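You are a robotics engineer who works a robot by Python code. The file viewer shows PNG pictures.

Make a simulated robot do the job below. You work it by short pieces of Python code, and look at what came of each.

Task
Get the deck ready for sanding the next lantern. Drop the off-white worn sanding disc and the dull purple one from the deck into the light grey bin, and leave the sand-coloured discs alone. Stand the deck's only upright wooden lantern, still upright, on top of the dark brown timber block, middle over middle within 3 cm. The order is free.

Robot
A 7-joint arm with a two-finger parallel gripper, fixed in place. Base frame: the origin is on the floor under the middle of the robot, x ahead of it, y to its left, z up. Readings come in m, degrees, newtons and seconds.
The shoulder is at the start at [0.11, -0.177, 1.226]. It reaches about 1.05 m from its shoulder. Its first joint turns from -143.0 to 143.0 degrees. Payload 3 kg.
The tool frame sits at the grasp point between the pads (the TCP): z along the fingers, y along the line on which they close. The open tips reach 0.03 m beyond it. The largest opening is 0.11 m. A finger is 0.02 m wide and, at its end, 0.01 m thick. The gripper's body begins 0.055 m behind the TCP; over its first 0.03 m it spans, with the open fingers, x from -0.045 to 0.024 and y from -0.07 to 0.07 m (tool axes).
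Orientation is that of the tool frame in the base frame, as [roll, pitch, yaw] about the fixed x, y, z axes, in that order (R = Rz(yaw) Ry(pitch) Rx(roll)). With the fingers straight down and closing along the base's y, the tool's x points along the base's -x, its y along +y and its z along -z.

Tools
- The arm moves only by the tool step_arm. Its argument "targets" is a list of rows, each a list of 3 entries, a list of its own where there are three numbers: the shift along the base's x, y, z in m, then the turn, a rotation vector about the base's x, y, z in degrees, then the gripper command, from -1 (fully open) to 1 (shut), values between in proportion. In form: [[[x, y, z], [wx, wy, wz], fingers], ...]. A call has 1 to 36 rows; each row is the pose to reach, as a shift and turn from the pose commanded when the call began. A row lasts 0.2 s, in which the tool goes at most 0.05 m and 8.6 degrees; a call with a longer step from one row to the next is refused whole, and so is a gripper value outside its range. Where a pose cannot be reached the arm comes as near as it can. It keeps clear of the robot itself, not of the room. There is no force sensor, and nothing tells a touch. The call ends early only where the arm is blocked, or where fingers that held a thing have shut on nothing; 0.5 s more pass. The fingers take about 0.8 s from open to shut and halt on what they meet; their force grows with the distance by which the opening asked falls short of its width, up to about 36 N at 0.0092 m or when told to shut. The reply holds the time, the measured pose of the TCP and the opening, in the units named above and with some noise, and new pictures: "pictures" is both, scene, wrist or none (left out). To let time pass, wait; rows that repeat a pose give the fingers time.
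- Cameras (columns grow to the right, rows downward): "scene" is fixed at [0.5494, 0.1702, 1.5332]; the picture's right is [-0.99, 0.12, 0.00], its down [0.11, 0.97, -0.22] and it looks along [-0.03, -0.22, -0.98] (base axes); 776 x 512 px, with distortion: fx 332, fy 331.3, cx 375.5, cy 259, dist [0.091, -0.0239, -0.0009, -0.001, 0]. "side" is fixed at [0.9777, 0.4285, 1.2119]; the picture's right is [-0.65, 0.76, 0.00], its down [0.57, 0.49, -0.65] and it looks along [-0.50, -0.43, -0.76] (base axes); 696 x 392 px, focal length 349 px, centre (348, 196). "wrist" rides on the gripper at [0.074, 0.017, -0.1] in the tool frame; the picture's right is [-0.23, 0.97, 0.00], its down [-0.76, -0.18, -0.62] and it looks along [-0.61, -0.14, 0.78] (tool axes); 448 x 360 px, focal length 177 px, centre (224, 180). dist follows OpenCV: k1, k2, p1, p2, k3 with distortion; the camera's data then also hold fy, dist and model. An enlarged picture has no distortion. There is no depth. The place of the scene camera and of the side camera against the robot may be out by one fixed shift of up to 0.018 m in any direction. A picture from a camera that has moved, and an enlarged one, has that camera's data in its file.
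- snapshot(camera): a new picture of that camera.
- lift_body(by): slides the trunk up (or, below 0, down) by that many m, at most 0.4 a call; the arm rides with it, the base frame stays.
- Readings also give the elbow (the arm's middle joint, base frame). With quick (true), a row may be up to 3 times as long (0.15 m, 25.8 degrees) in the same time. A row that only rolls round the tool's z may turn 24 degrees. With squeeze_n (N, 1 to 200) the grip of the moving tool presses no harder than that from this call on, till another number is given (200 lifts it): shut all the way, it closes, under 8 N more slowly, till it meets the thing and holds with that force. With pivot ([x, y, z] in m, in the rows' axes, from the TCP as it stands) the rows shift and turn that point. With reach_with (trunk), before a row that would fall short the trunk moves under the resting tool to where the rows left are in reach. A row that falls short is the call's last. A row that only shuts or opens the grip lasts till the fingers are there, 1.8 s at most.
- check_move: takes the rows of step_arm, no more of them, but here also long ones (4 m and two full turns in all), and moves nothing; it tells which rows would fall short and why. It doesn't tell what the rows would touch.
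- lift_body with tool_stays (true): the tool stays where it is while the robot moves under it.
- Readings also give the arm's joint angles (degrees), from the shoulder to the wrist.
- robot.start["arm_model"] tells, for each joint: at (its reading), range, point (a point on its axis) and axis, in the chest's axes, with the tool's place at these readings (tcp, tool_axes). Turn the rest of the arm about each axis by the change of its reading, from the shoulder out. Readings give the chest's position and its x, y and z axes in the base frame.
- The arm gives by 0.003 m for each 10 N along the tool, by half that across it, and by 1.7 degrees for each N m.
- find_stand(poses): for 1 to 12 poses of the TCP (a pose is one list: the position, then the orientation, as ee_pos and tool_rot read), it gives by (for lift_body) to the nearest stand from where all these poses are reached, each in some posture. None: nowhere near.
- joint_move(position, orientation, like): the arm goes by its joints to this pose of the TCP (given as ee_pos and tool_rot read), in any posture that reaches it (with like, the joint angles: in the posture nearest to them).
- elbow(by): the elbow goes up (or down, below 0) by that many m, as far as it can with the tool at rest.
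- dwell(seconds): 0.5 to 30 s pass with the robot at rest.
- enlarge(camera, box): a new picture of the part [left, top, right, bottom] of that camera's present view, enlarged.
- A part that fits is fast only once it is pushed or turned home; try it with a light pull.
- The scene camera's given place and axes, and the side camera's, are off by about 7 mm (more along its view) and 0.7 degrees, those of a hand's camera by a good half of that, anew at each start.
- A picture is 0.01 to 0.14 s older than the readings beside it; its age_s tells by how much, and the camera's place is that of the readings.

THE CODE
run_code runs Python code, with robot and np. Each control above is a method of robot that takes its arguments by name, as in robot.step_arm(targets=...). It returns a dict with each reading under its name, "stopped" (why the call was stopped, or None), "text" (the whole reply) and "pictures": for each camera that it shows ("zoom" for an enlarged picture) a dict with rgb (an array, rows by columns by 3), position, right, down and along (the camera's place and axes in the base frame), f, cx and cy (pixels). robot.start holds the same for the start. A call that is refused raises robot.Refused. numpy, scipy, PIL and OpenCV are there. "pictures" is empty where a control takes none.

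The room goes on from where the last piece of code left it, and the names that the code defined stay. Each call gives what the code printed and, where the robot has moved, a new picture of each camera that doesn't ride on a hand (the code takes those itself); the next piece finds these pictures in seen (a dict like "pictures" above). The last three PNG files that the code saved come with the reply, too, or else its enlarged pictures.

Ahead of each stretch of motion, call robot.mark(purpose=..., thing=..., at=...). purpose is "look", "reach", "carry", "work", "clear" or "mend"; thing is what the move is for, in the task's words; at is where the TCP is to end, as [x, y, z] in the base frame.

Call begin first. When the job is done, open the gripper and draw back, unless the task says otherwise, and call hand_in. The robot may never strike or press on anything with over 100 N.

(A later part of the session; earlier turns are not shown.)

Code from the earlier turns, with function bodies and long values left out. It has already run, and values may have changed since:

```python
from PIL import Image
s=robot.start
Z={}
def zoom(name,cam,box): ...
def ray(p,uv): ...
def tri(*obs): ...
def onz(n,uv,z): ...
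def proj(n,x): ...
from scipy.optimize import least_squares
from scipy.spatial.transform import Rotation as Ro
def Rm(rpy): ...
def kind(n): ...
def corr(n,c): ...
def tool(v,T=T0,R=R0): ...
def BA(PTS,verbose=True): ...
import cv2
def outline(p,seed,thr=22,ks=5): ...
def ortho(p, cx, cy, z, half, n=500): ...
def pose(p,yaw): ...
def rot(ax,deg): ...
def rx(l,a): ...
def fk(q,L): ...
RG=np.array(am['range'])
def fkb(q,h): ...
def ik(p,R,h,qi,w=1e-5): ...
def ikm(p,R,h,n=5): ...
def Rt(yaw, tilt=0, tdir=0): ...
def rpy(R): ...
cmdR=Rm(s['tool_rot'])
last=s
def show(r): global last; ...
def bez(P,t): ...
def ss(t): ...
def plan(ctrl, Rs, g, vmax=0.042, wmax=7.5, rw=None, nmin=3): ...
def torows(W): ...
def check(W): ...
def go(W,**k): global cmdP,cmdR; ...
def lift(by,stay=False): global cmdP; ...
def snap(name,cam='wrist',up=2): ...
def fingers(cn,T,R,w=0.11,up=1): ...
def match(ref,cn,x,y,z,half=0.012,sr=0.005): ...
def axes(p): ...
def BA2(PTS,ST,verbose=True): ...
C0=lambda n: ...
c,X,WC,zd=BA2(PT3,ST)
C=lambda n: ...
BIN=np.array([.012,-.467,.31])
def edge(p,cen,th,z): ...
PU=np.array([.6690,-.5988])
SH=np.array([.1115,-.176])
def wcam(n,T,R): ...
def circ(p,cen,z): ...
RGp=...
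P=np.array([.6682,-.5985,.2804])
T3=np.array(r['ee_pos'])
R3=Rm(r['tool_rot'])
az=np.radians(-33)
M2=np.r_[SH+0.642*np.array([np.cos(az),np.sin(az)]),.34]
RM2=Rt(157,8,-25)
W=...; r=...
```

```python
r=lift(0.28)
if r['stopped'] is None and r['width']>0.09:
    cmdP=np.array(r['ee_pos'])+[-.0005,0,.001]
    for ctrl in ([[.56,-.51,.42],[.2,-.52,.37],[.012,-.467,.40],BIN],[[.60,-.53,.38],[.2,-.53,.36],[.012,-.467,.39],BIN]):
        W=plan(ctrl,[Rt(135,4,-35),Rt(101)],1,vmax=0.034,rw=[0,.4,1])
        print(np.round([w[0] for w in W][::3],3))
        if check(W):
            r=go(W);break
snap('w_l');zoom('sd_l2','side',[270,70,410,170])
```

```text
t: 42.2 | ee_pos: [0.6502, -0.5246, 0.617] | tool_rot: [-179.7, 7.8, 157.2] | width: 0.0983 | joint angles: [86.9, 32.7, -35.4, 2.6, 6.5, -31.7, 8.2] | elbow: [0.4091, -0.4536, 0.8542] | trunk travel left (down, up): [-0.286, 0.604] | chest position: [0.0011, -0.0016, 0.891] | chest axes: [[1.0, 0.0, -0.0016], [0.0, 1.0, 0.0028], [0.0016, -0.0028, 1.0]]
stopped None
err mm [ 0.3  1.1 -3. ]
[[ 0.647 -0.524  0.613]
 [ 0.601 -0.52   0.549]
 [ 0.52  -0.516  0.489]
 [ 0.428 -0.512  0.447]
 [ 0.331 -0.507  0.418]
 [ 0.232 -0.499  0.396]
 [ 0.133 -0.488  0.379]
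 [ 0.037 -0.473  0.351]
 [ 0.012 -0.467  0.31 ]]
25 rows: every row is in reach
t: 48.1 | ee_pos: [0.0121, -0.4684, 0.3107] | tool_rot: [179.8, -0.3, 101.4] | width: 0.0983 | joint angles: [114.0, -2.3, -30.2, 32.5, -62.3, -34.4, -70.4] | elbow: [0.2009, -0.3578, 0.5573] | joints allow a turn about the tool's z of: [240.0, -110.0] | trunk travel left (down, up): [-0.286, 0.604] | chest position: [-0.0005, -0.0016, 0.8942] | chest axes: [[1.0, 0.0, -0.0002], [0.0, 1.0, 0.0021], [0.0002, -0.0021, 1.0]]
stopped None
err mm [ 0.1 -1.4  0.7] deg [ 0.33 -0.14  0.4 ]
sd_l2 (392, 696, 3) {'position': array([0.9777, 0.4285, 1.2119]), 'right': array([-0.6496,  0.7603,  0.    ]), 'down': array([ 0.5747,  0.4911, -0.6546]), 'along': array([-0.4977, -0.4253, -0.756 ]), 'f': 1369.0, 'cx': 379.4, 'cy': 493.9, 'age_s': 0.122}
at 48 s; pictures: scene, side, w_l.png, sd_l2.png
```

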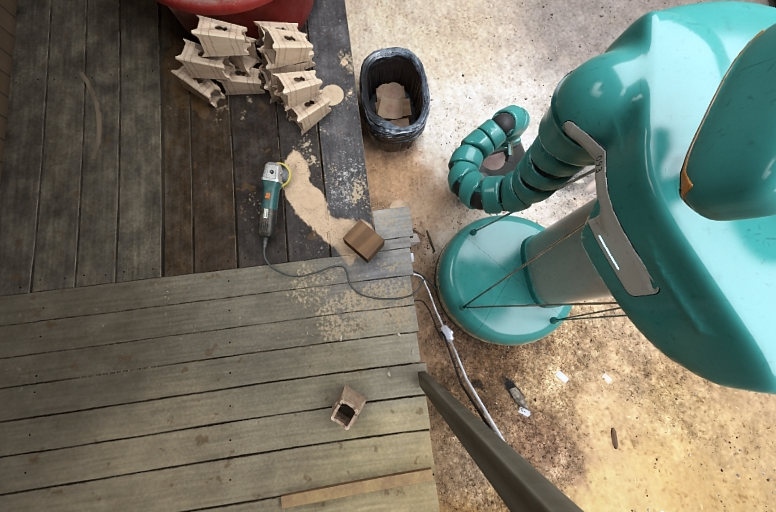

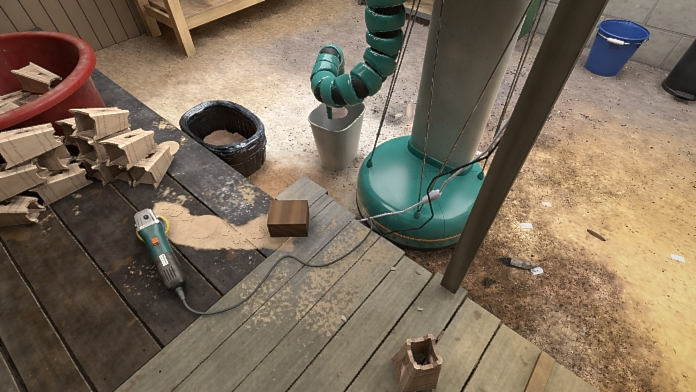

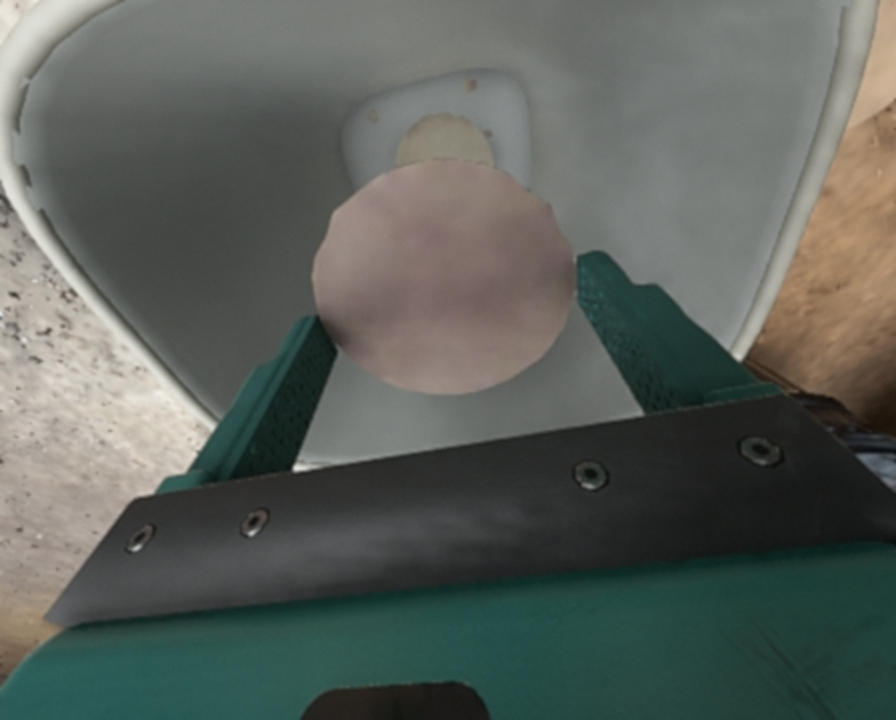

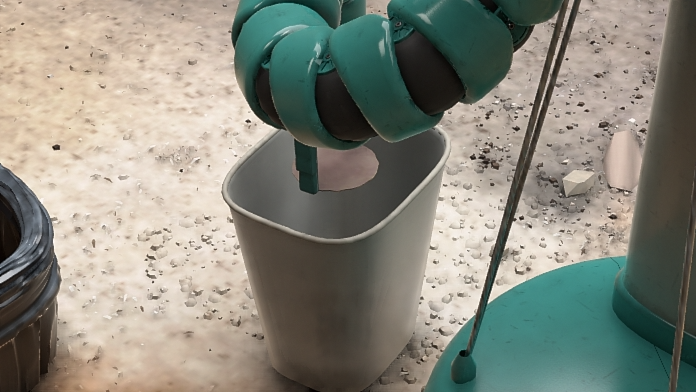

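```python
robot.mark(purpose='clear',thing='dull purple sanding disc',at=BIN.tolist())
r=go([(cmdP,cmdR,-1)])
LC=np.array([.682,.3935]);BC=np.mean([X[k] for k in('b1','b2','b3','b4')],0);print(BC)
CH=np.array([0.001,-0.0008,0])
for h in [.894,.85,.80]:
    for t in [35,45,55,65]:
        a=ikm(np.r_[LC,.39],Rt(232,t,52),h,3)[0]
        b=ikm(np.r_[BC[:2],.465],Rt(222,t,42),h,5)[0]
        d=ikm(np.r_[BC[:2],.465],Rt(132,t,-48),h,5)[0]
        print(h,t,*[(np.round(q).tolist(),round(float(e),4)) for q,e in(a,b,d)])
snap('w_m')
```

```text
t: 49.1 | ee_pos: [0.0112, -0.4674, 0.3099] | tool_rot: [179.8, -0.3, 101.4] | width: 0.1098 | joint angles: [114.0, -2.3, -30.1, 32.5, -62.3, -34.4, -70.4] | elbow: [0.2003, -0.3573, 0.5552] | joints allow a turn about the tool's z of: [240.0, -110.0] | trunk travel left (down, up): [-0.286, 0.604] | chest position: [-0.0005, -0.0016, 0.8942] | chest axes: [[1.0, 0.0, -0.0002], [0.0, 1.0, 0.0021], [0.0002, -0.0021, 1.0]]
stopped None
err mm [-0.8 -0.4 -0.1] deg [ 0.33 -0.14  0.4 ]
[ 0.56562971 -0.18260846  0.32538641]
0.894 35 ([-44.0, 24.0, 0.0, -1.0, 9.0, -11.0, -14.0], 0.0259) ([14.0, 3.0, 25.0, 32.0, 76.0, -30.0, -17.0], 0.0) ([-18.0, 4.0, -12.0, 33.0, -60.0, -36.0, 30.0], 0.0)
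0.894 45 ([-43.0, 24.0, 0.0, -1.0, 18.0, -7.0, -23.0], 0.0101) ([18.0, 2.0, 23.0, 32.0, 77.0, -27.0, -25.0], 0.0) ([-21.0, 2.0, -14.0, 32.0, -68.0, -31.0, 35.0], 0.0)
0.894 55 ([-43.0, 22.0, 0.0, -1.0, 48.0, -4.0, -53.0], 0.0014) ([21.0, 0.0, 20.0, 31.0, 79.0, -24.0, -36.0], 0.0) ([-12.0, 0.0, -31.0, 30.0, -97.0, -20.0, 40.0], 0.0)
0.894 65 ([-42.0, 21.0, 0.0, -2.0, -50.0, 4.0, 46.0], 0.0014) ([25.0, -1.0, 15.0, 30.0, 82.0, -23.0, -49.0], 0.0) ([-11.0, -1.0, -29.0, 28.0, -108.0, -17.0, 55.0], 0.0)
0.85 35 ([-44.0, 26.0, 0.0, -1.0, 8.0, -13.0, -13.0], 0.0115) ([17.0, 5.0, 26.0, 33.0, 82.0, -31.0, -12.0], 0.0) ([-17.0, 6.0, -21.0, 33.0, -77.0, -34.0, 19.0], 0.0)
0.85 45 ([-52.0, 22.0, 6.0, 3.0, 19.0, -12.0, -20.0], 0.0) ([21.0, 3.0, 24.0, 34.0, 81.0, -28.0, -19.0], 0.0) ([-27.0, 3.0, -1.0, 34.0, -53.0, -39.0, 38.0], 0.0)
0.85 55 ([-68.0, 24.0, 16.0, -2.0, 66.0, -7.0, -65.0], 0.0) ([25.0, 2.0, 21.0, 33.0, 82.0, -25.0, -28.0], 0.0) ([-15.0, 2.0, -34.0, 31.0, 78.0, 20.0, -146.0], 0.0)
0.85 65 ([-51.0, 28.0, 6.0, -10.0, -30.0, 9.0, 23.0], 0.0) ([27.0, 0.0, 18.0, 32.0, 85.0, -23.0, -40.0], 0.0) ([-38.0, -1.0, 13.0, 33.0, -45.0, -39.0, 63.0], 0.0)
0.8 35 ([-44.0, 26.0, 1.0, 2.0, 7.0, -17.0, -12.0], 0.0001) ([19.0, 8.0, 26.0, 34.0, 88.0, -33.0, -6.0], 0.0) ([-20.0, 8.0, -18.0, 34.0, -80.0, -37.0, 13.0], 0.0)
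0.8 45 ([110.0, -24.0, -18.0, -2.0, -150.0, -14.0, -27.0], 0.0) ([24.0, 6.0, 24.0, 35.0, 87.0, -29.0, -12.0], 0.0) ([-22.0, 6.0, -24.0, 34.0, -89.0, -30.0, 18.0], 0.0)
0.8 55 ([-62.0, 18.0, 14.0, 9.0, 31.0, -13.0, -19.0], 0.0) ([28.0, 4.0, 22.0, 34.0, 87.0, -27.0, -21.0], 0.0) ([-31.0, 3.0, -5.0, 34.0, -69.0, -36.0, 32.0], 0.0)
0.8 65 ([-4.0, 19.0, -23.0, 3.0, -19.0, -4.0, -4.0], 0.0) ([30.0, 2.0, 19.0, 34.0, 88.0, -24.0, -31.0], 0.0) ([-29.0, 2.0, -17.0, 33.0, -89.0, -26.0, 36.0], 0.0)
at 49 s; pictures: scene, side, w_m.png
```

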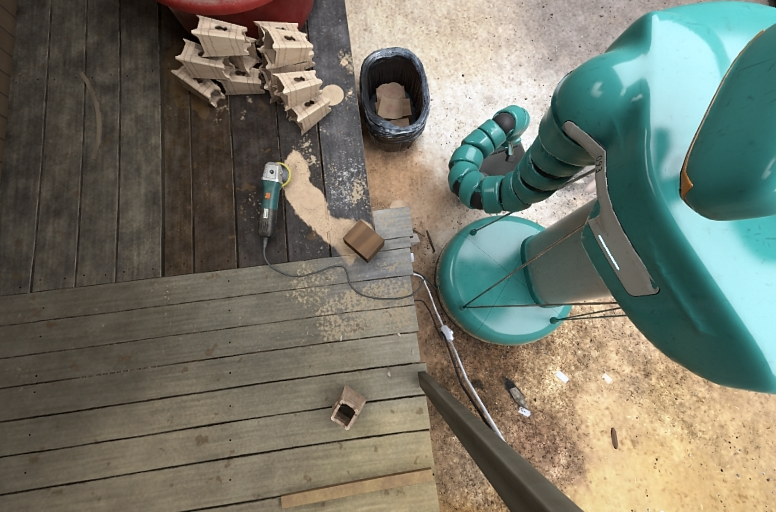

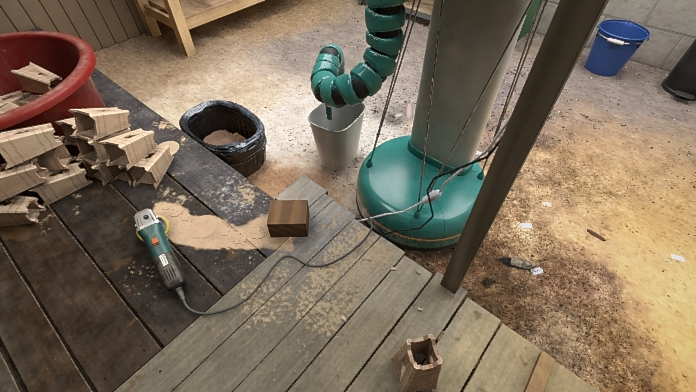

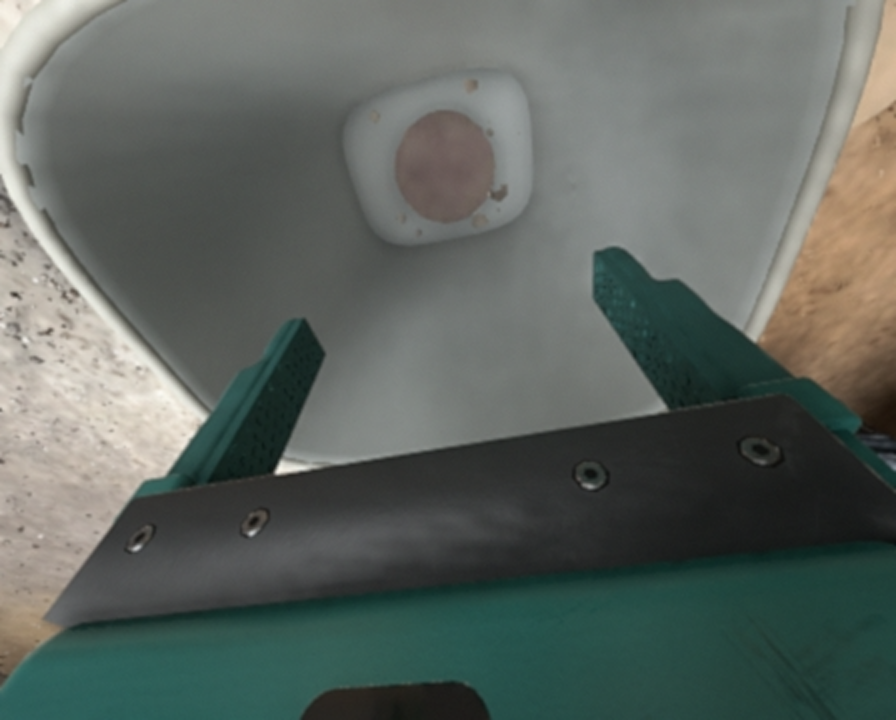

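```python
def onplane(n,uv,p0,nr):
    o,d=ray(C(n),uv);return o+d*((p0-o)@nr)/(d@nr)
e1=np.array([np.cos(np.radians(52.2)),np.sin(np.radians(52.2)),0]);e2=np.array([e1[1],-e1[0],0])
LC=np.mean([X[k] for k in('l1','l2','l3','l4')],0);print('top middle',LC)
for uv in [(248,215),(240,240),(268,210),(262,228),(245,300)]:
    x=onplane('sd_l',uv,LC+e2*.033,e2+np.array([0,0,.085]));print(uv,round((x-LC)@e1,4),round(x[2],4))
for n,uv in [('sc_l',(360,101)),('sc_l',(507,200)),('sd_l',(437,374)),('sd_l',(187,208)),('sc_l',(262,256))]:
    x=onz(C(n),uv,.2505);print('foot',np.round([(x-LC)@e1,(x-LC)@e2],4))
def dens(P,n=30): P=np.array(P,float);return np.vstack([np.linspace(a,b,n) for a,b in zip(P[:-1],P[1:])])
Z['sd_full']=s['pictures']['side']
def cable(sd,sc):
    out=[];ca=C('sc_cab')
    for n,uv in sd:
        cb=C(n);best=min((tri((cb,uv),(ca,u)) for u in dens(sc,15)),key=lambda t:t[1][0]);out.append(best[0]);print(best)
    return np.array(out)
cw=cable([('sd_post',(100,160)),('sd_post',(160,150)),('sd_post',(229,115)),('sd_post',(268,75)),('sd_post',(330,25)),('sd_post',(362,3))],[(242,45),(272,58),(312,160),(335,210),(360,262),(410,385),(487,512),(560,620)])
cb=cable([('sd_post',(130,200)),('sd_post',(200,190)),('sd_post',(232,160)),('sd_post',(219,100)),('sd_post',(240,66)),('sd_post',(300,40)),('sd_post',(370,12))],[(243,131),(275,140),(330,257),(332,232),(347,265),(390,395),(470,512),(540,620)])
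OB=np.vstack([dens(cw,8),dens(cb,8)]);POST=np.array([[.425,.319,z] for z in np.arange(.25,1.2,.01)])
def sim(W,q,h,pr=2):
    q=np.array(q,float)
    for i,(p,R,g) in enumerate(W):
        def f(x):
            pp,RR,_=fkb(x,h);return np.concatenate([pp-p,0.3*Ro.from_matrix(RR@R.T).as_rotvec(),2e-5*(x-q)])
        o=least_squares(f,np.clip(q,RG[:,0]+.01,RG[:,1]-.01),bounds=(RG[:,0],RG[:,1]),max_nfev=80);q=o.x
        pts=dens(fkb(q,h)[2],4);hand=np.array([p+R@np.array(v) for v in [(0,.07,.03),(0,-.07,.03),(0,.07,-.07),(0,-.07,-.07),(.1,.017,-.11)]])
        dm=lambda A,B:round(float(np.linalg.norm(A[:,None]-B[None],axis=2).min()),3)
        if i%pr==0 or i==len(W)-1: print(i,np.round(p,3),np.round(q).astype(int),round(float(np.linalg.norm(o.fun[:6])),4),'arm-post',dm(pts,POST),'arm-cable',dm(pts,OB),'hand',dm(hand,POST),dm(hand,OB))
    return q
RL=Rt(232.2,45,52.2);GL=np.r_[LC[:2],.405]-.012*e1
PRE=GL-.045*e1+[0,0,.125]
W=plan([[.012,-.467,.42],[.25,-.56,.36],[.66,-.42,.46],[.64,.05,.53],PRE],[Rt(125),Rt(175,15,0),RL],-1,vmax=0.047,rw=[0,.25,.6,1])
check(W);qq=sim(W,last['joint angles'],.894)
```

```text
top middle [0.68297679 0.39388342 0.4218833 ]
(248, 215) -0.0088 0.3524
(240, 240) -0.0056 0.3302
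(268, 210) -0.0015 0.3821
(262, 228) 0.0007 0.3668
(245, 300) 0.0132 0.3121
foot [-0.046   0.0434]
foot [-0.0443 -0.046 ]
foot [ 0.0458 -0.0432]
foot [-0.0431  0.0455]
foot [0.0426 0.0466]
(array([0.3457, 0.0265, 0.2665]), [0.0004, 0.0004])
(array([0.3428, 0.1137, 0.3569]), [0.0005, 0.0005])
(array([0.3444, 0.1906, 0.4841]), [0.0, 0.0])
(array([0.3537, 0.2247, 0.58  ]), [0.0016, 0.0016])
(array([0.363 , 0.2668, 0.6818]), [0.0007, 0.0007])
(array([0.366 , 0.2868, 0.7219]), [0.0007, 0.0007])
(array([0.3587, 0.0879, 0.2406]), [0.0018, 0.0018])
(array([0.3467, 0.1783, 0.3323]), [0.0018, 0.0018])
(array([0.3386, 0.2062, 0.409 ]), [0.0003, 0.0003])
(array([0.3658, 0.184 , 0.5227]), [0.0007, 0.0007])
(array([0.3738, 0.1995, 0.5922]), [0.0001, 0.0001])
(array([0.3772, 0.2506, 0.6632]), [0.0005, 0.0005])
(array([0.3791, 0.3008, 0.7286]), [0.0014, 0.0014])
30 rows: every row is in reach
0 [ 0.013 -0.467  0.318] [113  -2 -30  33 -63 -35 -71] 0.0 arm-post 0.554 arm-cable 0.415 hand 0.801 0.541
2 [ 0.052 -0.476  0.36 ] [ 98   0 -30  35 -69 -37 -70] 0.0 arm-post 0.549 arm-cable 0.41 hand 0.794 0.537
4 [ 0.142 -0.479  0.383] [ 78   1 -32  36 -77 -37 -64] 0.0 arm-post 0.531 arm-cable 0.395 hand 0.764 0.505
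6 [ 0.232 -0.464  0.398] [ 62   2 -35  36 -83 -37 -57] 0.0 arm-post 0.502 arm-cable 0.366 hand 0.725 0.469
8 [ 0.318 -0.431  0.413] [ 47   3 -36  36 -85 -37 -50] 0.0 arm-post 0.471 arm-cable 0.338 hand 0.68 0.431
10 [ 0.396 -0.384  0.428] [ 34   4 -36  36 -84 -37 -46] 0.0 arm-post 0.443 arm-cable 0.312 hand 0.631 0.394
12 [ 0.463 -0.323  0.445] [ 22   5 -36  35 -82 -36 -42] 0.0 arm-post 0.406 arm-cable 0.28 hand 0.576 0.362
14 [ 0.52  -0.251  0.461] [ 13   6 -36  34 -81 -36 -38] 0.0 arm-post 0.377 arm-cable 0.252 hand 0.513 0.338
16 [ 0.564 -0.171  0.477] [  5   6 -36  32 -78 -35 -33] 0.0 arm-post 0.35 arm-cable 0.231 hand 0.44 0.323
18 [ 0.597 -0.085  0.492] [  0   7 -36  30 -73 -34 -31] 0.0 arm-post 0.323 arm-cable 0.209 hand 0.369 0.282
20 [0.62  0.004 0.504] [ -3   7 -36  28 -66 -33 -28] 0.0 arm-post 0.304 arm-cable 0.19 hand 0.3 0.234
22 [0.635 0.095 0.515] [ -4   8 -36  25 -59 -31 -26] 0.0 arm-post 0.282 arm-cable 0.175 hand 0.234 0.191
24 [0.643 0.187 0.523] [ -1   9 -36  21 -51 -28 -23] 0.0 arm-post 0.24 arm-cable 0.16 hand 0.178 0.162
26 [0.646 0.279 0.529] [  3  11 -35  15 -42 -24 -18] 0.0 arm-post 0.187 arm-cable 0.145 hand 0.143 0.16
28 [0.648 0.341 0.53 ] [  3  16 -32  10 -32 -20 -11] 0.0 arm-post 0.16 arm-cable 0.143 hand 0.14 0.178
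29 [0.648 0.349 0.53 ] [  3  16 -32  10 -30 -20 -10] 0.0 arm-post 0.157 arm-cable 0.143 hand 0.141 0.182
at 49 s; pictures: scene, side
```

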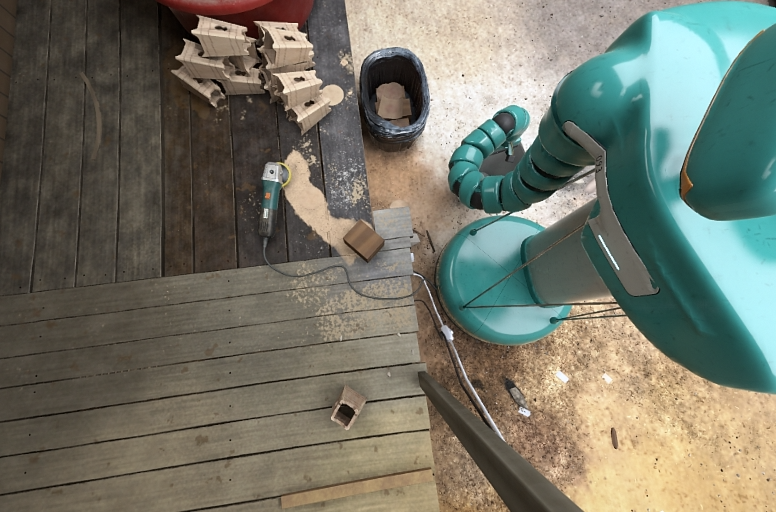

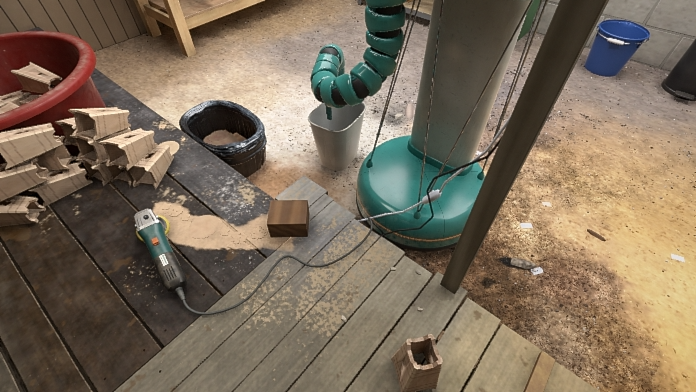

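```python
def fam(p,R,h,q):
    q=np.array(q,float);out=[]
    for j3 in [-36,-27,-18,-9,0,9,18,27]:
        idx=[0,1,3,4,5,6]
        def full(x): y=np.zeros(7);y[idx]=x;y[2]=j3;return y
        def f(x):
            pp,RR,_=fkb(full(x),h);return np.concatenate([pp-p,0.3*Ro.from_matrix(RR@R.T).as_rotvec()])
        o=least_squares(f,np.clip(q,RG[:,0]+.01,RG[:,1]-.01)[idx],bounds=(RG[idx,0],RG[idx,1]),max_nfev=60)
        if np.linalg.norm(o.fun)<.002:
            q=full(o.x);pts=dens(fkb(q,h)[2],4);out.append((j3,int(q[1]),round(float(np.linalg.norm(pts[:,None]-np.vstack([OB,POST])[None],axis=2).min()),3)))
    return out
for i in [18,20,22,24,26,29]: print(i,fam(W[i][0],W[i][1],.894,[0,9,-36,22,-50,-28,-23]))
print('pre',fam(PRE-[0,0,.075],RL,.819,qq));print('grasp',fam(GL,RL,.819,qq))
RB=Rt(222.2,45,42.2)
for u in [0,.2,.4,.6,.8,1]:
    p=bez([GL+[0,0,.03],GL+[0,0,.12],[.68,0,.52],[.557,-.19,.51]],u)
    print(u,np.round(p,3),'b',fam(p,Rt(232.2-10*u,45,52.2-10*u),.819,[0,9,-36,22,-50,-28,-23]))
    print('   d',fam(p,Rt(232.2-100*u*u,45,52.2-100*u*u),.819,[0,9,-36,22,-50,-28,-23]))
```

```text
18 [(-36, 7, 0.209), (-27, 7, 0.21), (27, 7, 0.345)]
20 [(-36, 7, 0.19), (-27, 8, 0.187), (18, 8, 0.293), (27, 8, 0.293)]
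22 [(-36, 7, 0.175), (-27, 8, 0.168), (-18, 9, 0.178), (-9, 9, 0.202), (0, 9, 0.237), (9, 9, 0.249), (18, 9, 0.249), (27, 8, 0.249)]
24 [(-36, 8, 0.16), (-27, 10, 0.15), (-18, 10, 0.154), (-9, 10, 0.17), (0, 11, 0.191), (9, 11, 0.212), (18, 10, 0.216), (27, 10, 0.217)]
26 [(-36, 11, 0.148), (-27, 12, 0.132), (-18, 12, 0.128), (-9, 13, 0.135), (0, 13, 0.149), (9, 13, 0.163), (18, 13, 0.175), (27, 12, 0.181)]
29 [(-36, 20, 0.159), (-27, 15, 0.129), (-18, 15, 0.116), (-9, 15, 0.115), (0, 15, 0.121), (9, 15, 0.13), (18, 15, 0.138), (27, 15, 0.141)]
pre [(-36, 20, 0.137), (-27, 15, 0.1), (-18, 15, 0.094), (-9, 15, 0.098), (0, 15, 0.105), (9, 15, 0.113), (18, 15, 0.117), (27, 15, 0.113)]
grasp [(-18, 21, 0.116), (-9, 19, 0.102), (0, 19, 0.097), (9, 19, 0.093), (18, 20, 0.082)]
0 [0.676 0.384 0.435] b [(-18, 20, 0.112), (-9, 19, 0.101), (0, 19, 0.098), (9, 19, 0.097), (18, 20, 0.088)]
   d [(-18, 20, 0.112), (-9, 19, 0.101), (0, 19, 0.098), (9, 19, 0.097), (18, 20, 0.088)]
0.2 [0.675 0.343 0.478] b [(-27, 17, 0.124), (-18, 17, 0.112), (-9, 17, 0.112), (0, 17, 0.118), (9, 17, 0.124), (18, 17, 0.127), (27, 17, 0.12)]
   d [(-27, 17, 0.119), (-18, 17, 0.107), (-9, 17, 0.107), (0, 17, 0.113), (9, 17, 0.12), (18, 17, 0.122), (27, 17, 0.116)]
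0.4 [0.669 0.237 0.503] b [(-36, 11, 0.145), (-27, 12, 0.138), (-18, 12, 0.143), (-9, 13, 0.158), (0, 13, 0.181), (9, 13, 0.197), (18, 13, 0.205), (27, 12, 0.209)]
   d [(-36, 10, 0.121), (-27, 12, 0.115), (-18, 12, 0.119), (-9, 13, 0.131), (0, 13, 0.149), (9, 13, 0.163), (18, 12, 0.172), (27, 12, 0.177)]
0.6 [0.652 0.094 0.514] b [(-36, 8, 0.174), (-27, 9, 0.177), (-18, 9, 0.198), (-9, 9, 0.222), (0, 9, 0.25), (9, 9, 0.275), (18, 9, 0.275), (27, 9, 0.275)]
   d [(-36, 8, 0.146), (-27, 9, 0.142), (-18, 9, 0.146), (-9, 9, 0.167), (0, 8, 0.196), (9, 8, 0.208), (18, 8, 0.212), (27, 8, 0.213)]
0.8 [ 0.617 -0.057  0.515] b [(9, 7, 0.348), (18, 7, 0.348), (27, 8, 0.348)]
   d [(-36, 7, 0.17), (-27, 7, 0.163), (-18, 7, 0.17), (-9, 6, 0.187)]
1 [ 0.557 -0.19   0.51 ] b [(9, 6, 0.388), (18, 6, 0.388), (27, 7, 0.388)]
   d [(-36, 7, 0.174), (-27, 7, 0.169), (-18, 6, 0.179), (-9, 6, 0.193)]
at 49 s; pictures: none, as the robot has not moved
```

```python
GL=np.r_[LC[:2],.408]-.012*e1
robot.mark(purpose='reach',thing='upright wooden lantern',at=GL.tolist())
r=go(W)
if r['stopped'] is None and np.linalg.norm(np.array(r['ee_pos'])-cmdP)<.006:
    snap('w_n');wcam('w_n',np.array(r['ee_pos']),Rm(r['tool_rot']))
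    r=lift(-0.075)
T4=np.array(r['ee_pos']);R4=Rm(r['tool_rot'])
snap('w_o');wcam('w_o',T4,R4)
zoom('sc_o','scene',[300,350,410,440])
```

```text
t: 55.5 | ee_pos: [0.6499, 0.3475, 0.5309] | tool_rot: [179.6, 44.8, -127.8] | width: 0.1098 | joint angles: [-5.3, 15.9, -27.7, 12.5, -25.7, -21.6, -13.6] | elbow: [0.3846, 0.0775, 0.6583] | joints allow a turn about the tool's z of: [180.0, -190.0] | trunk travel left (down, up): [-0.286, 0.604] | chest position: [0.0015, -0.0001, 0.8921] | chest axes: [[1.0, 0.0, -0.0016], [0.0, 1.0, 0.0001], [0.0016, -0.0001, 1.0]]
stopped None
err mm [ 1.9 -1.3  0.9] deg [0.02 0.35 0.28]
t: 57.0 | ee_pos: [0.6498, 0.347, 0.4553] | tool_rot: [179.6, 44.8, -127.8] | width: 0.1098 | joint angles: [-5.6, 15.8, -27.4, 12.6, -25.3, -21.6, -13.9] | elbow: [0.3838, 0.0768, 0.5846] | trunk travel left (down, up): [-0.211, 0.679] | chest position: [0.0017, -0.0004, 0.8201] | chest axes: [[1.0, 0.0, -0.0016], [0.0, 1.0, 0.0001], [0.0016, -0.0001, 1.0]]
stopped None
err mm [ 1.8 -1.8  0.3]
sc_o (513, 776, 3) {'position': array([0.5494, 0.1702, 1.5332]), 'right': array([-0.9933,  0.1159,  0.    ]), 'down': array([ 0.113 ,  0.9686, -0.2214]), 'along': array([-0.0257, -0.2199, -0.9752]), 'f': 1956.5, 'cx': 506.9, 'cy': -532.0, 'age_s': 0.126}
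at 57 s; pictures: scene, side, w_n.png, w_o.png, sc_o.png
```

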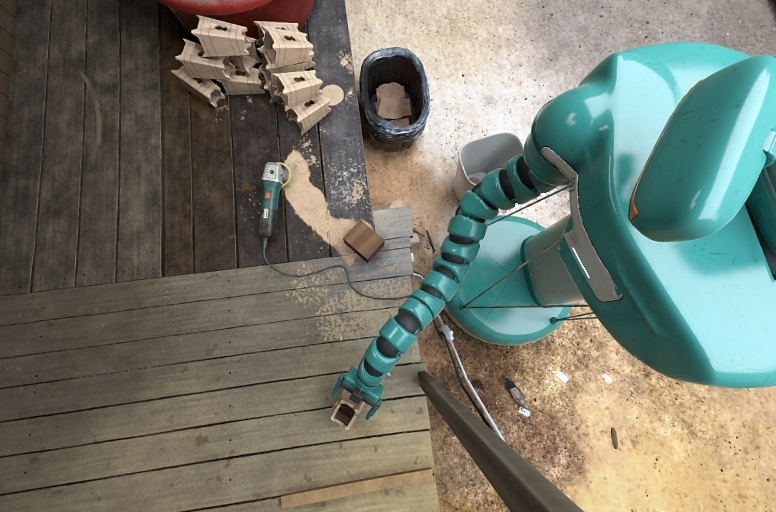

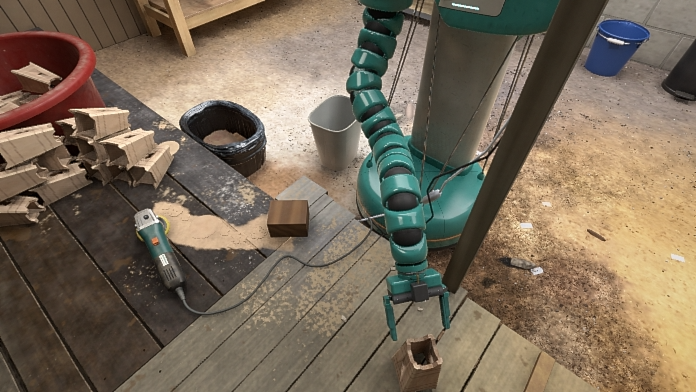

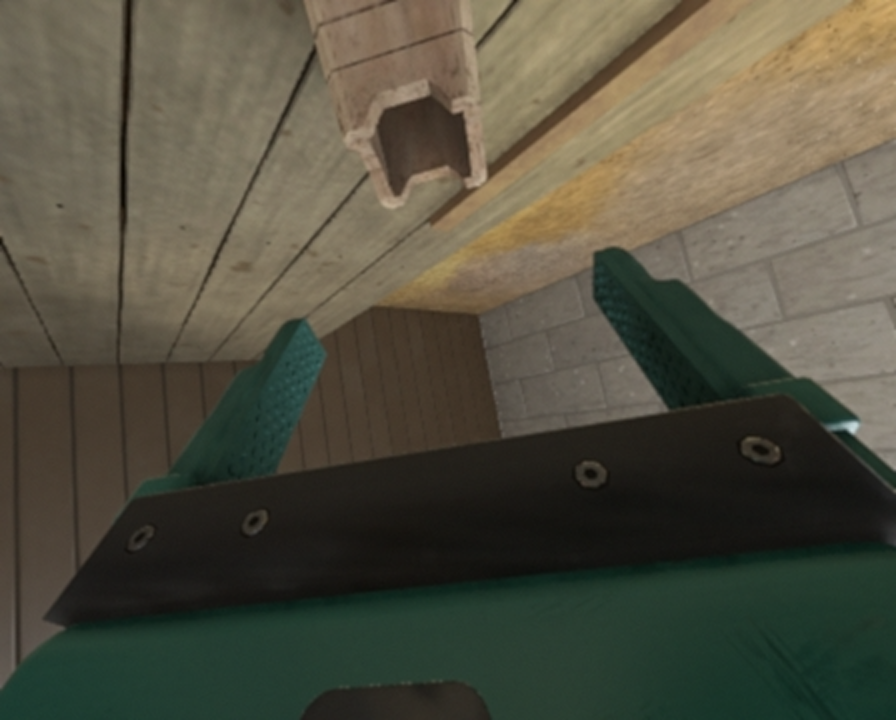

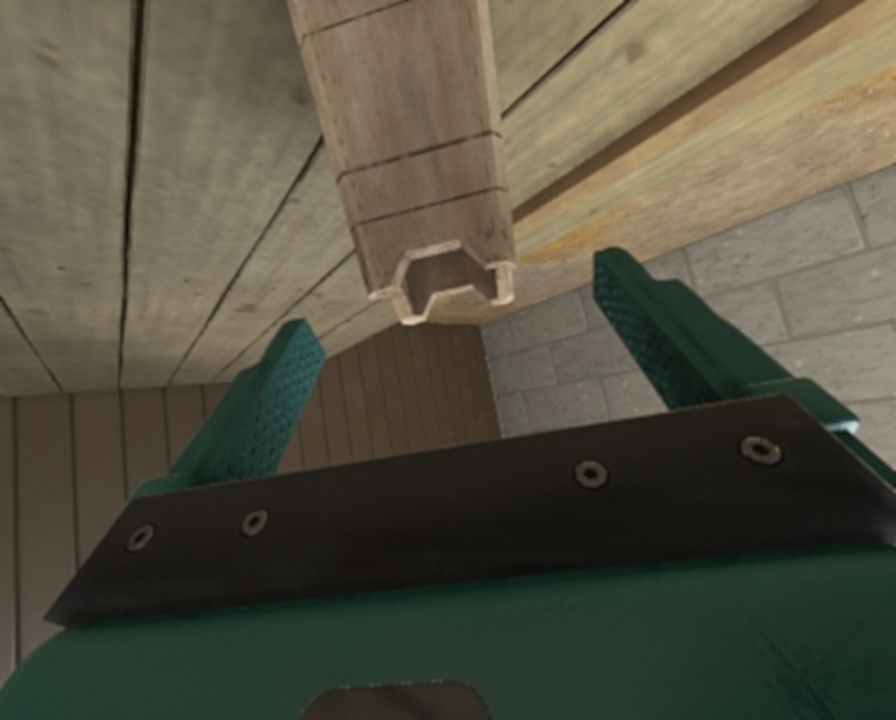

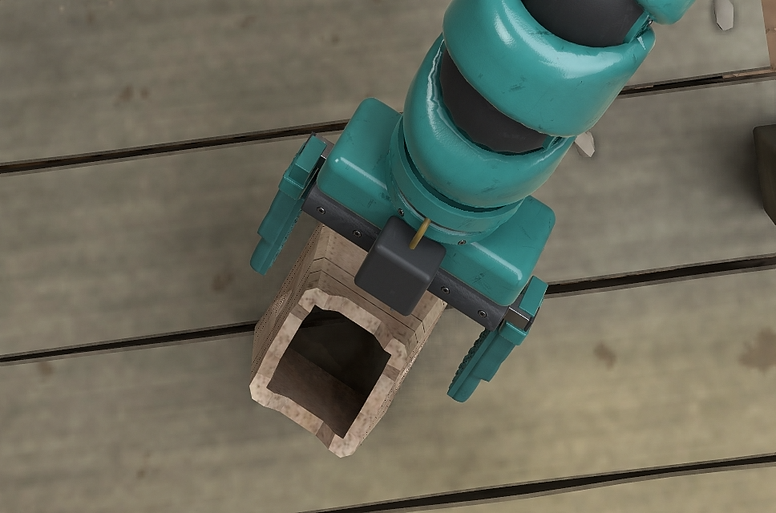

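```python
for k,a,b,w in [('l1',(335,229),(294,113),(375/2,133/2)),('l2',(427,289),(408,89),(466/2,111/2)),('l3',(369,389),(452,213),(471/2,177/2)),('l4',(277,328),(333,241),(393/2,195/2))]:
    print(k,np.round(X[k],4),tri((C('sc_l'),a),(C('sd_l'),b),(C('w_n'),w)),proj(C('w_n'),X[k])*2,proj(C('w_o'),X[k])*2)
zoom('sd_o','side',[360,280,480,392])
a=fingers('sd_o',T4,R4,.113);b=fingers('sc_o',T4,R4,.113)
Image.fromarray(np.vstack([a,b[:,:696]])).save('f2.png')
```

```text
l1 [0.6871 0.3606 0.4226] (array([0.686 , 0.3609, 0.4169]), [0.0019, 0.0012, 0.0012]) [373.45321629 147.32918266] [399.03529062 299.75595856]
l2 [0.6496 0.3898 0.4219] (array([0.6497, 0.3893, 0.4191]), [0.0011, 0.0011, 0.0018]) [471.66320851 117.77015062] [504.40799695 274.5900305 ]
l3 [0.6788 0.4271 0.422 ] (array([0.6796, 0.4263, 0.4197]), [0.0014, 0.0018, 0.003]) [478.7410241  180.68163551] [504.14491254 303.72809282]
l4 [0.7164 0.3981 0.4211] (array([0.7171, 0.3969, 0.4185]), [0.0017, 0.0018, 0.0033]) [401.44403591 199.70314175] [422.45781267 319.63316977]
sd_o (392, 696, 3) {'position': array([0.9777, 0.4285, 1.2119]), 'right': array([-0.6496,  0.7603,  0.    ]), 'down': array([ 0.5747,  0.4911, -0.6546]), 'along': array([-0.4977, -0.4253, -0.756 ]), 'f': 1222.3, 'cx': 96.0, 'cy': -294.0, 'age_s': 0.123}
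at 57 s; pictures: sd_o.png, f2.png
```

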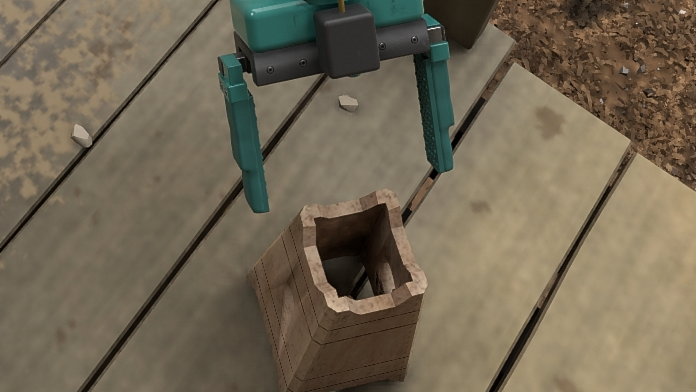

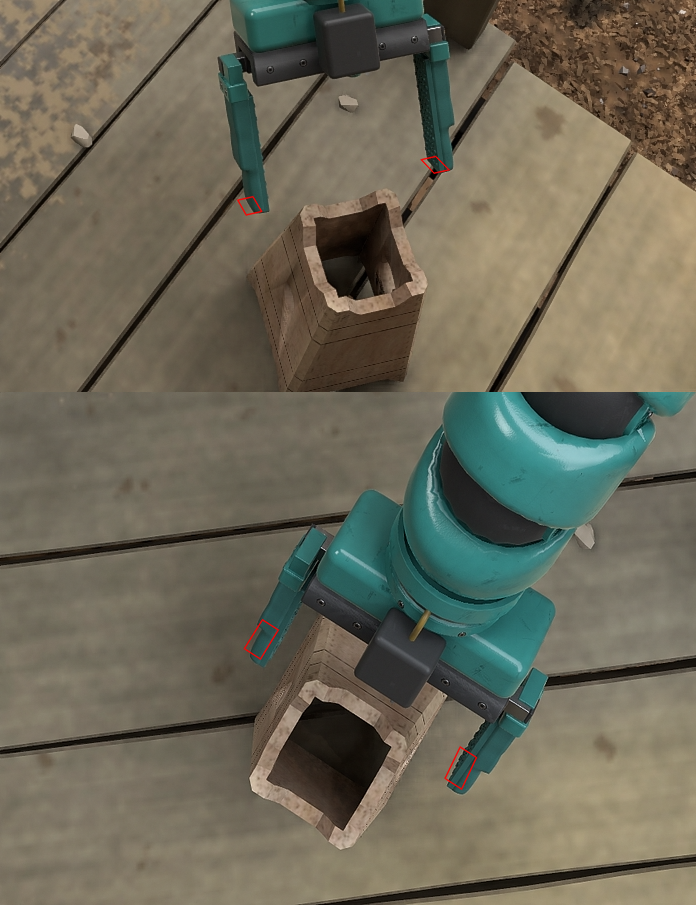

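```python
tip=T4+R4@np.array([0,0,.03])
x,e=tri((C('sd_o'),proj(C('sd_o'),tip)+[6.5,-2]),(C('sc_o'),proj(C('sc_o'),tip)+[3,5.5]));off=x-tip;print(off,e)
LC2=LC-off;print(LC2)
for k in('l1','l2','l3','l4'): print(proj(C('w_n'),X[k]-off)*2)
GL=np.r_[LC2[:2],.406]-.012*e1
W=plan([GL-[.0015,-.0015,0]],RL,-1,vmax=0.022)
W+=[(W[-1][0],RL,1)]
if np.linalg.norm(off)<.009 and check(W):
    r=go(W,squeeze_n=25)
    T5=np.array(r['ee_pos']);R5=Rm(r['tool_rot'])
    snap('w_r');wcam('w_r',T5,R5)
    zoom('sd_r','side',[360,280,480,392]);zoom('sc_r','scene',[300,350,410,440])
```

```text
[-0.00189045  0.00246893  0.0041866 ] [0.0004, 0.0004]
[0.68486724 0.39141448 0.4176967 ]
[365.56797272 139.96837175]
[463.36891942 110.15808798]
[472.29568887 174.71926764]
[395.26115314 193.91020398]
7 rows: every row is in reach
t: 61.0 | ee_pos: [0.676, 0.3844, 0.4058] | tool_rot: [-179.9, 44.9, -127.8] | width: 0.0706 | joint angles: [-11.4, 22.4, -20.4, 3.3, -13.5, -13.5, -1.9] | elbow: [0.4408, 0.0864, 0.6093] | joints allow a turn about the tool's z of: [180.0, -170.0] | trunk travel left (down, up): [-0.211, 0.679] | chest position: [0.0019, -0.0004, 0.8202] | chest axes: [[1.0, 0.0, -0.0018], [0.0, 1.0, 0.0001], [0.0018, -0.0001, 1.0]]
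stopped None
err mm [-0.   1.  -0.2] deg [-0.12  0.01 -0.07]
sd_r (392, 696, 3) {'position': array([0.9777, 0.4285, 1.2119]), 'right': array([-0.6496,  0.7603,  0.    ]), 'down': array([ 0.5747,  0.4911, -0.6546]), 'along': array([-0.4977, -0.4253, -0.756 ]), 'f': 1222.3, 'cx': 96.0, 'cy': -294.0, 'age_s': 0.127}
sc_r (513, 776, 3) {'position': array([0.5494, 0.1702, 1.5332]), 'right': array([-0.9933,  0.1159,  0.    ]), 'down': array([ 0.113 ,  0.9686, -0.2214]), 'along': array([-0.0257, -0.2199, -0.9752]), 'f': 1956.5, 'cx': 506.9, 'cy': -532.0, 'age_s': 0.13}
at 61 s; pictures: scene, side, w_r.png, sd_r.png, sc_r.png
```

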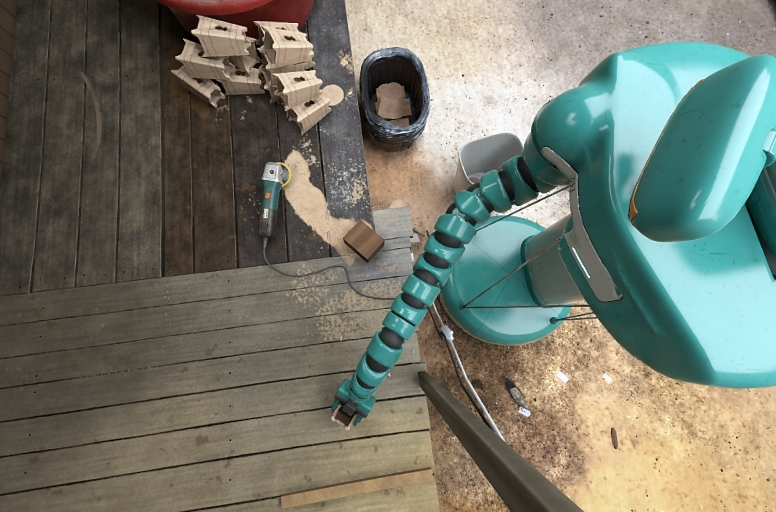

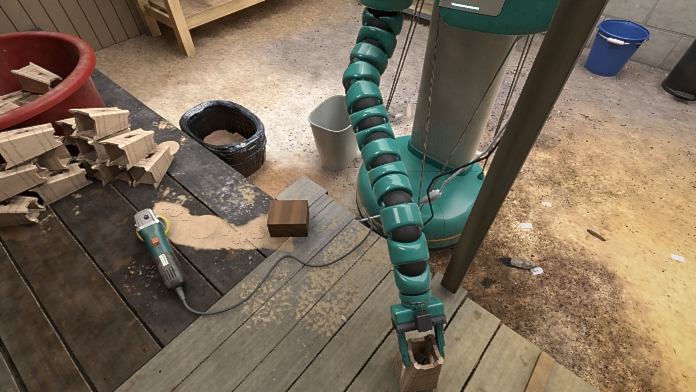

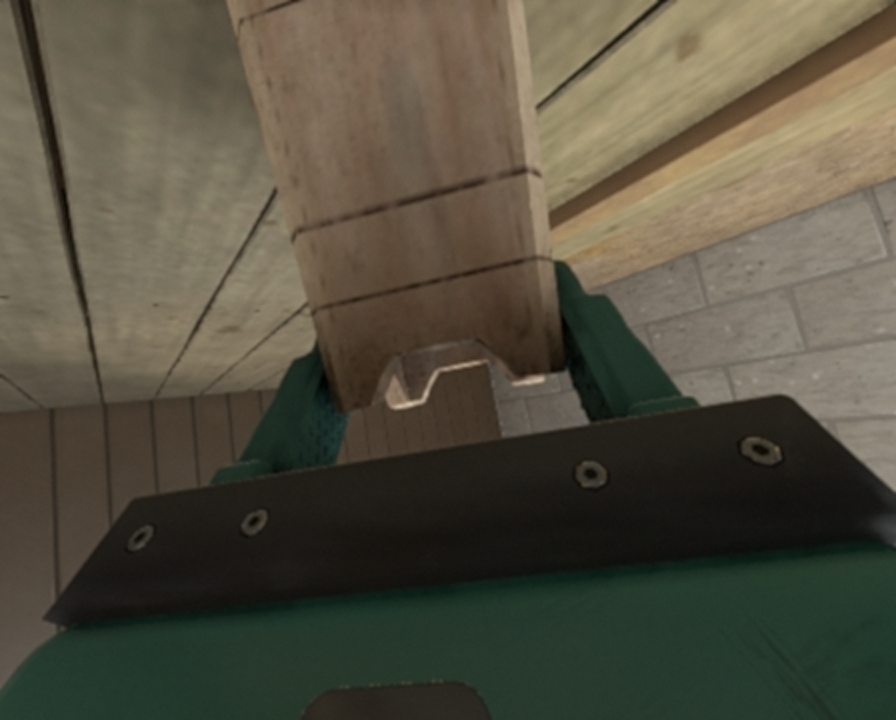

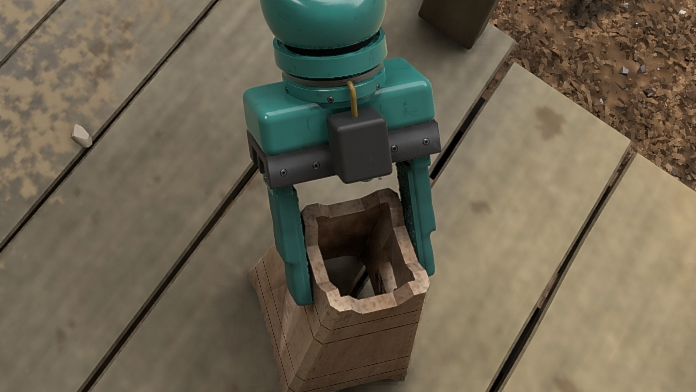

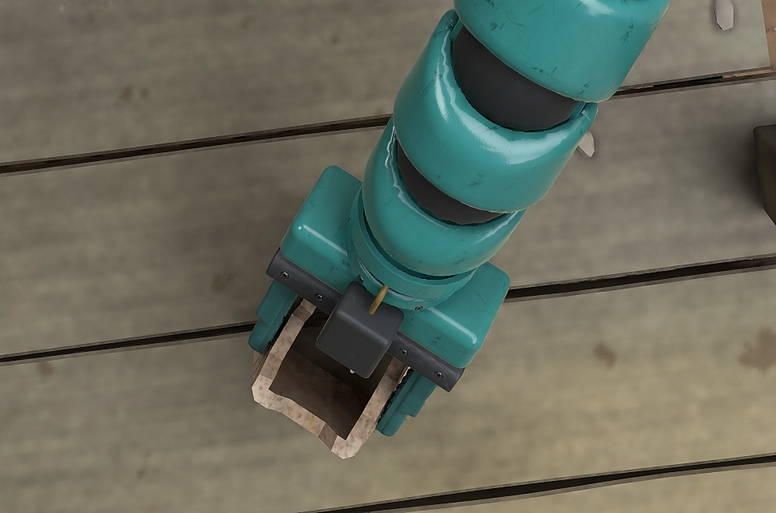

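```python
def dirv(a): return np.array([np.cos(np.radians(a)),np.sin(np.radians(a)),0])
OPT={}
for nm,a in [('b',42),('d',-48)]:
    H=np.r_[BC[:2],.406+.075+.018]-.012*dirv(a)
    Rs=[RL,Rt(180+a,45,a)] if nm=='b' else [RL,Rt(180+25,45,25),Rt(180+a,45,a)]
    rw=[0,.1,.95] if nm=='b' else [0,.12,.45,.96]
    W=plan([cmdP+[0,-.005,.10],[.69,.15,.52],[.63,-.1,.52],H+[0,0,.04],H],Rs,1,vmax=0.036,wmax=7,rw=rw)
    OPT[nm]=W;print(nm);check(W);sim(W,last['joint angles'],.82,3)
```

```text
b
21 rows: every row is in reach
0 [0.676 0.383 0.412] [-11  22 -21   4 -14 -14  -2] 0.0 arm-post 0.159 arm-cable 0.124 hand 0.153 0.238
3 [0.676 0.327 0.468] [ -4  16 -26  13 -21 -22 -16] 0.0 arm-post 0.189 arm-cable 0.129 hand 0.166 0.214
6 [0.67  0.225 0.497] [ -8  12 -26  22 -24 -30 -33] 0.0 arm-post 0.249 arm-cable 0.145 hand 0.182 0.206
9 [0.657 0.12  0.511] [-10  10 -24  29 -22 -35 -43] 0.0 arm-post 0.306 arm-cable 0.176 hand 0.237 0.211
12 [0.636 0.015 0.519] [ -5   8 -30  34 -35 -39 -61] 0.0 arm-post 0.335 arm-cable 0.201 hand 0.297 0.244
15 [ 0.605 -0.087  0.523] [ -2   8 -36  37 -52 -39 -81] 0.0253 arm-post 0.348 arm-cable 0.211 hand 0.371 0.292
18 [ 0.565 -0.178  0.515] [  9   7 -36  37 -50 -39 -88] 0.0698 arm-post 0.374 arm-cable 0.234 hand 0.444 0.32
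20 [ 0.557 -0.191  0.499] [ 11   6 -36  37 -47 -39 -90] 0.0702 arm-post 0.383 arm-cable 0.24 hand 0.455 0.313
d
24 rows: every row is in reach
0 [0.676 0.383 0.411] [-11  22 -21   4 -14 -14  -2] 0.0 arm-post 0.159 arm-cable 0.124 hand 0.153 0.238
3 [0.677 0.34  0.462] [ -4  18 -26  11 -20 -21 -13] 0.0 arm-post 0.183 arm-cable 0.129 hand 0.168 0.218
6 [0.673 0.256 0.491] [-12  13 -26  20 -32 -27 -18] 0.0 arm-post 0.206 arm-cable 0.118 hand 0.17 0.185
9 [0.664 0.168 0.506] [-19  10 -24  27 -39 -30 -19] 0.0 arm-post 0.244 arm-cable 0.131 hand 0.197 0.175
12 [0.649 0.081 0.515] [-26   9 -21  31 -50 -32 -12] 0.0 arm-post 0.271 arm-cable 0.143 hand 0.242 0.177
15 [ 0.629 -0.006  0.52 ] [-31   9 -17  33 -61 -33   0] 0.0 arm-post 0.288 arm-cable 0.153 hand 0.29 0.191
18 [ 0.601 -0.091  0.523] [-32   8 -13  34 -70 -36  11] 0.0 arm-post 0.304 arm-cable 0.167 hand 0.326 0.219
21 [ 0.564 -0.165  0.514] [-30   7  -9  35 -76 -38  20] 0.0 arm-post 0.325 arm-cable 0.182 hand 0.366 0.253
23 [ 0.558 -0.174  0.499] [-29   6 -10  35 -76 -37  21] 0.0 arm-post 0.335 arm-cable 0.185 hand 0.374 0.253
at 61 s; pictures: scene, side
```

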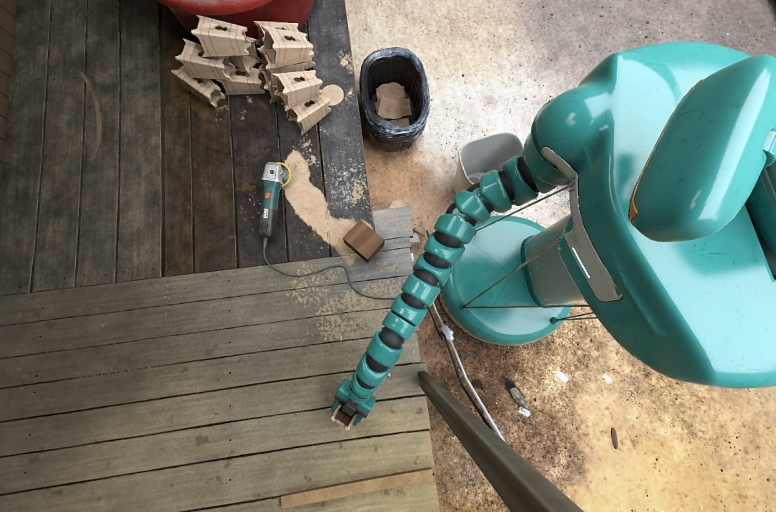

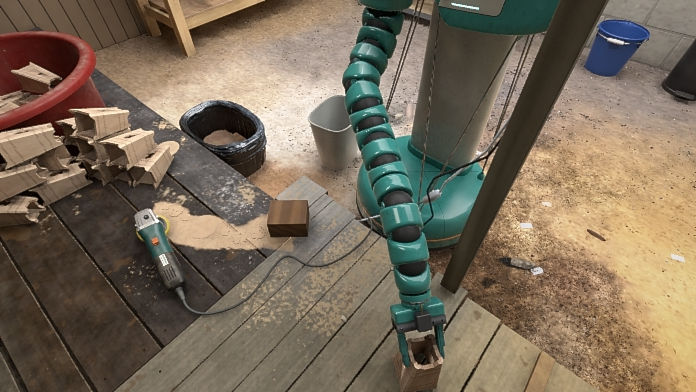

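```python
W=OPT['d'];PL=W[-1][0]-[0,0,.018]
robot.mark(purpose='carry',thing='upright wooden lantern',at=PL.tolist())
r=go(W)
T6=np.array(r['ee_pos']);R6=Rm(r['tool_rot'])
snap('w_s');wcam('w_s',T6,R6)
zoom('sd_s','side',[220,130,360,250]);zoom('sc_s','scene',[315,190,415,280])
```

```text
t: 66.3 | ee_pos: [0.5579, -0.175, 0.5002] | tool_rot: [-179.7, 44.6, 132.2] | width: 0.0706 | joint angles: [-26.0, 7.0, -21.3, 34.4, -89.9, -32.1, 16.5] | elbow: [0.2856, 0.0308, 0.5432] | joints allow a turn about the tool's z of: [150.0, -190.0] | trunk travel left (down, up): [-0.211, 0.679] | chest position: [0.0009, -0.0008, 0.8184] | chest axes: [[1.0, 0.0, -0.0013], [0.0, 1.0, 0.0008], [0.0013, -0.0008, 1.0]]
stopped None
err mm [ 0.3 -1.3  1.2] deg [ 0.15  0.43 -0.01]
sd_s (392, 696, 3) {'position': array([0.9777, 0.4285, 1.2119]), 'right': array([-0.6496,  0.7603,  0.    ]), 'down': array([ 0.5747,  0.4911, -0.6546]), 'along': array([-0.4977, -0.4253, -0.756 ]), 'f': 1140.8, 'cx': 537.5, 'cy': 215.6, 'age_s': 0.139}
sc_s (513, 776, 3) {'position': array([0.5494, 0.1702, 1.5332]), 'right': array([-0.9933,  0.1159,  0.    ]), 'down': array([ 0.113 ,  0.9686, -0.2214]), 'along': array([-0.0257, -0.2199, -0.9752]), 'f': 1895.4, 'cx': 447.3, 'cy': 392.8, 'age_s': 0.109}
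at 66 s; pictures: scene, side, w_s.png, sd_s.png, sc_s.png
```

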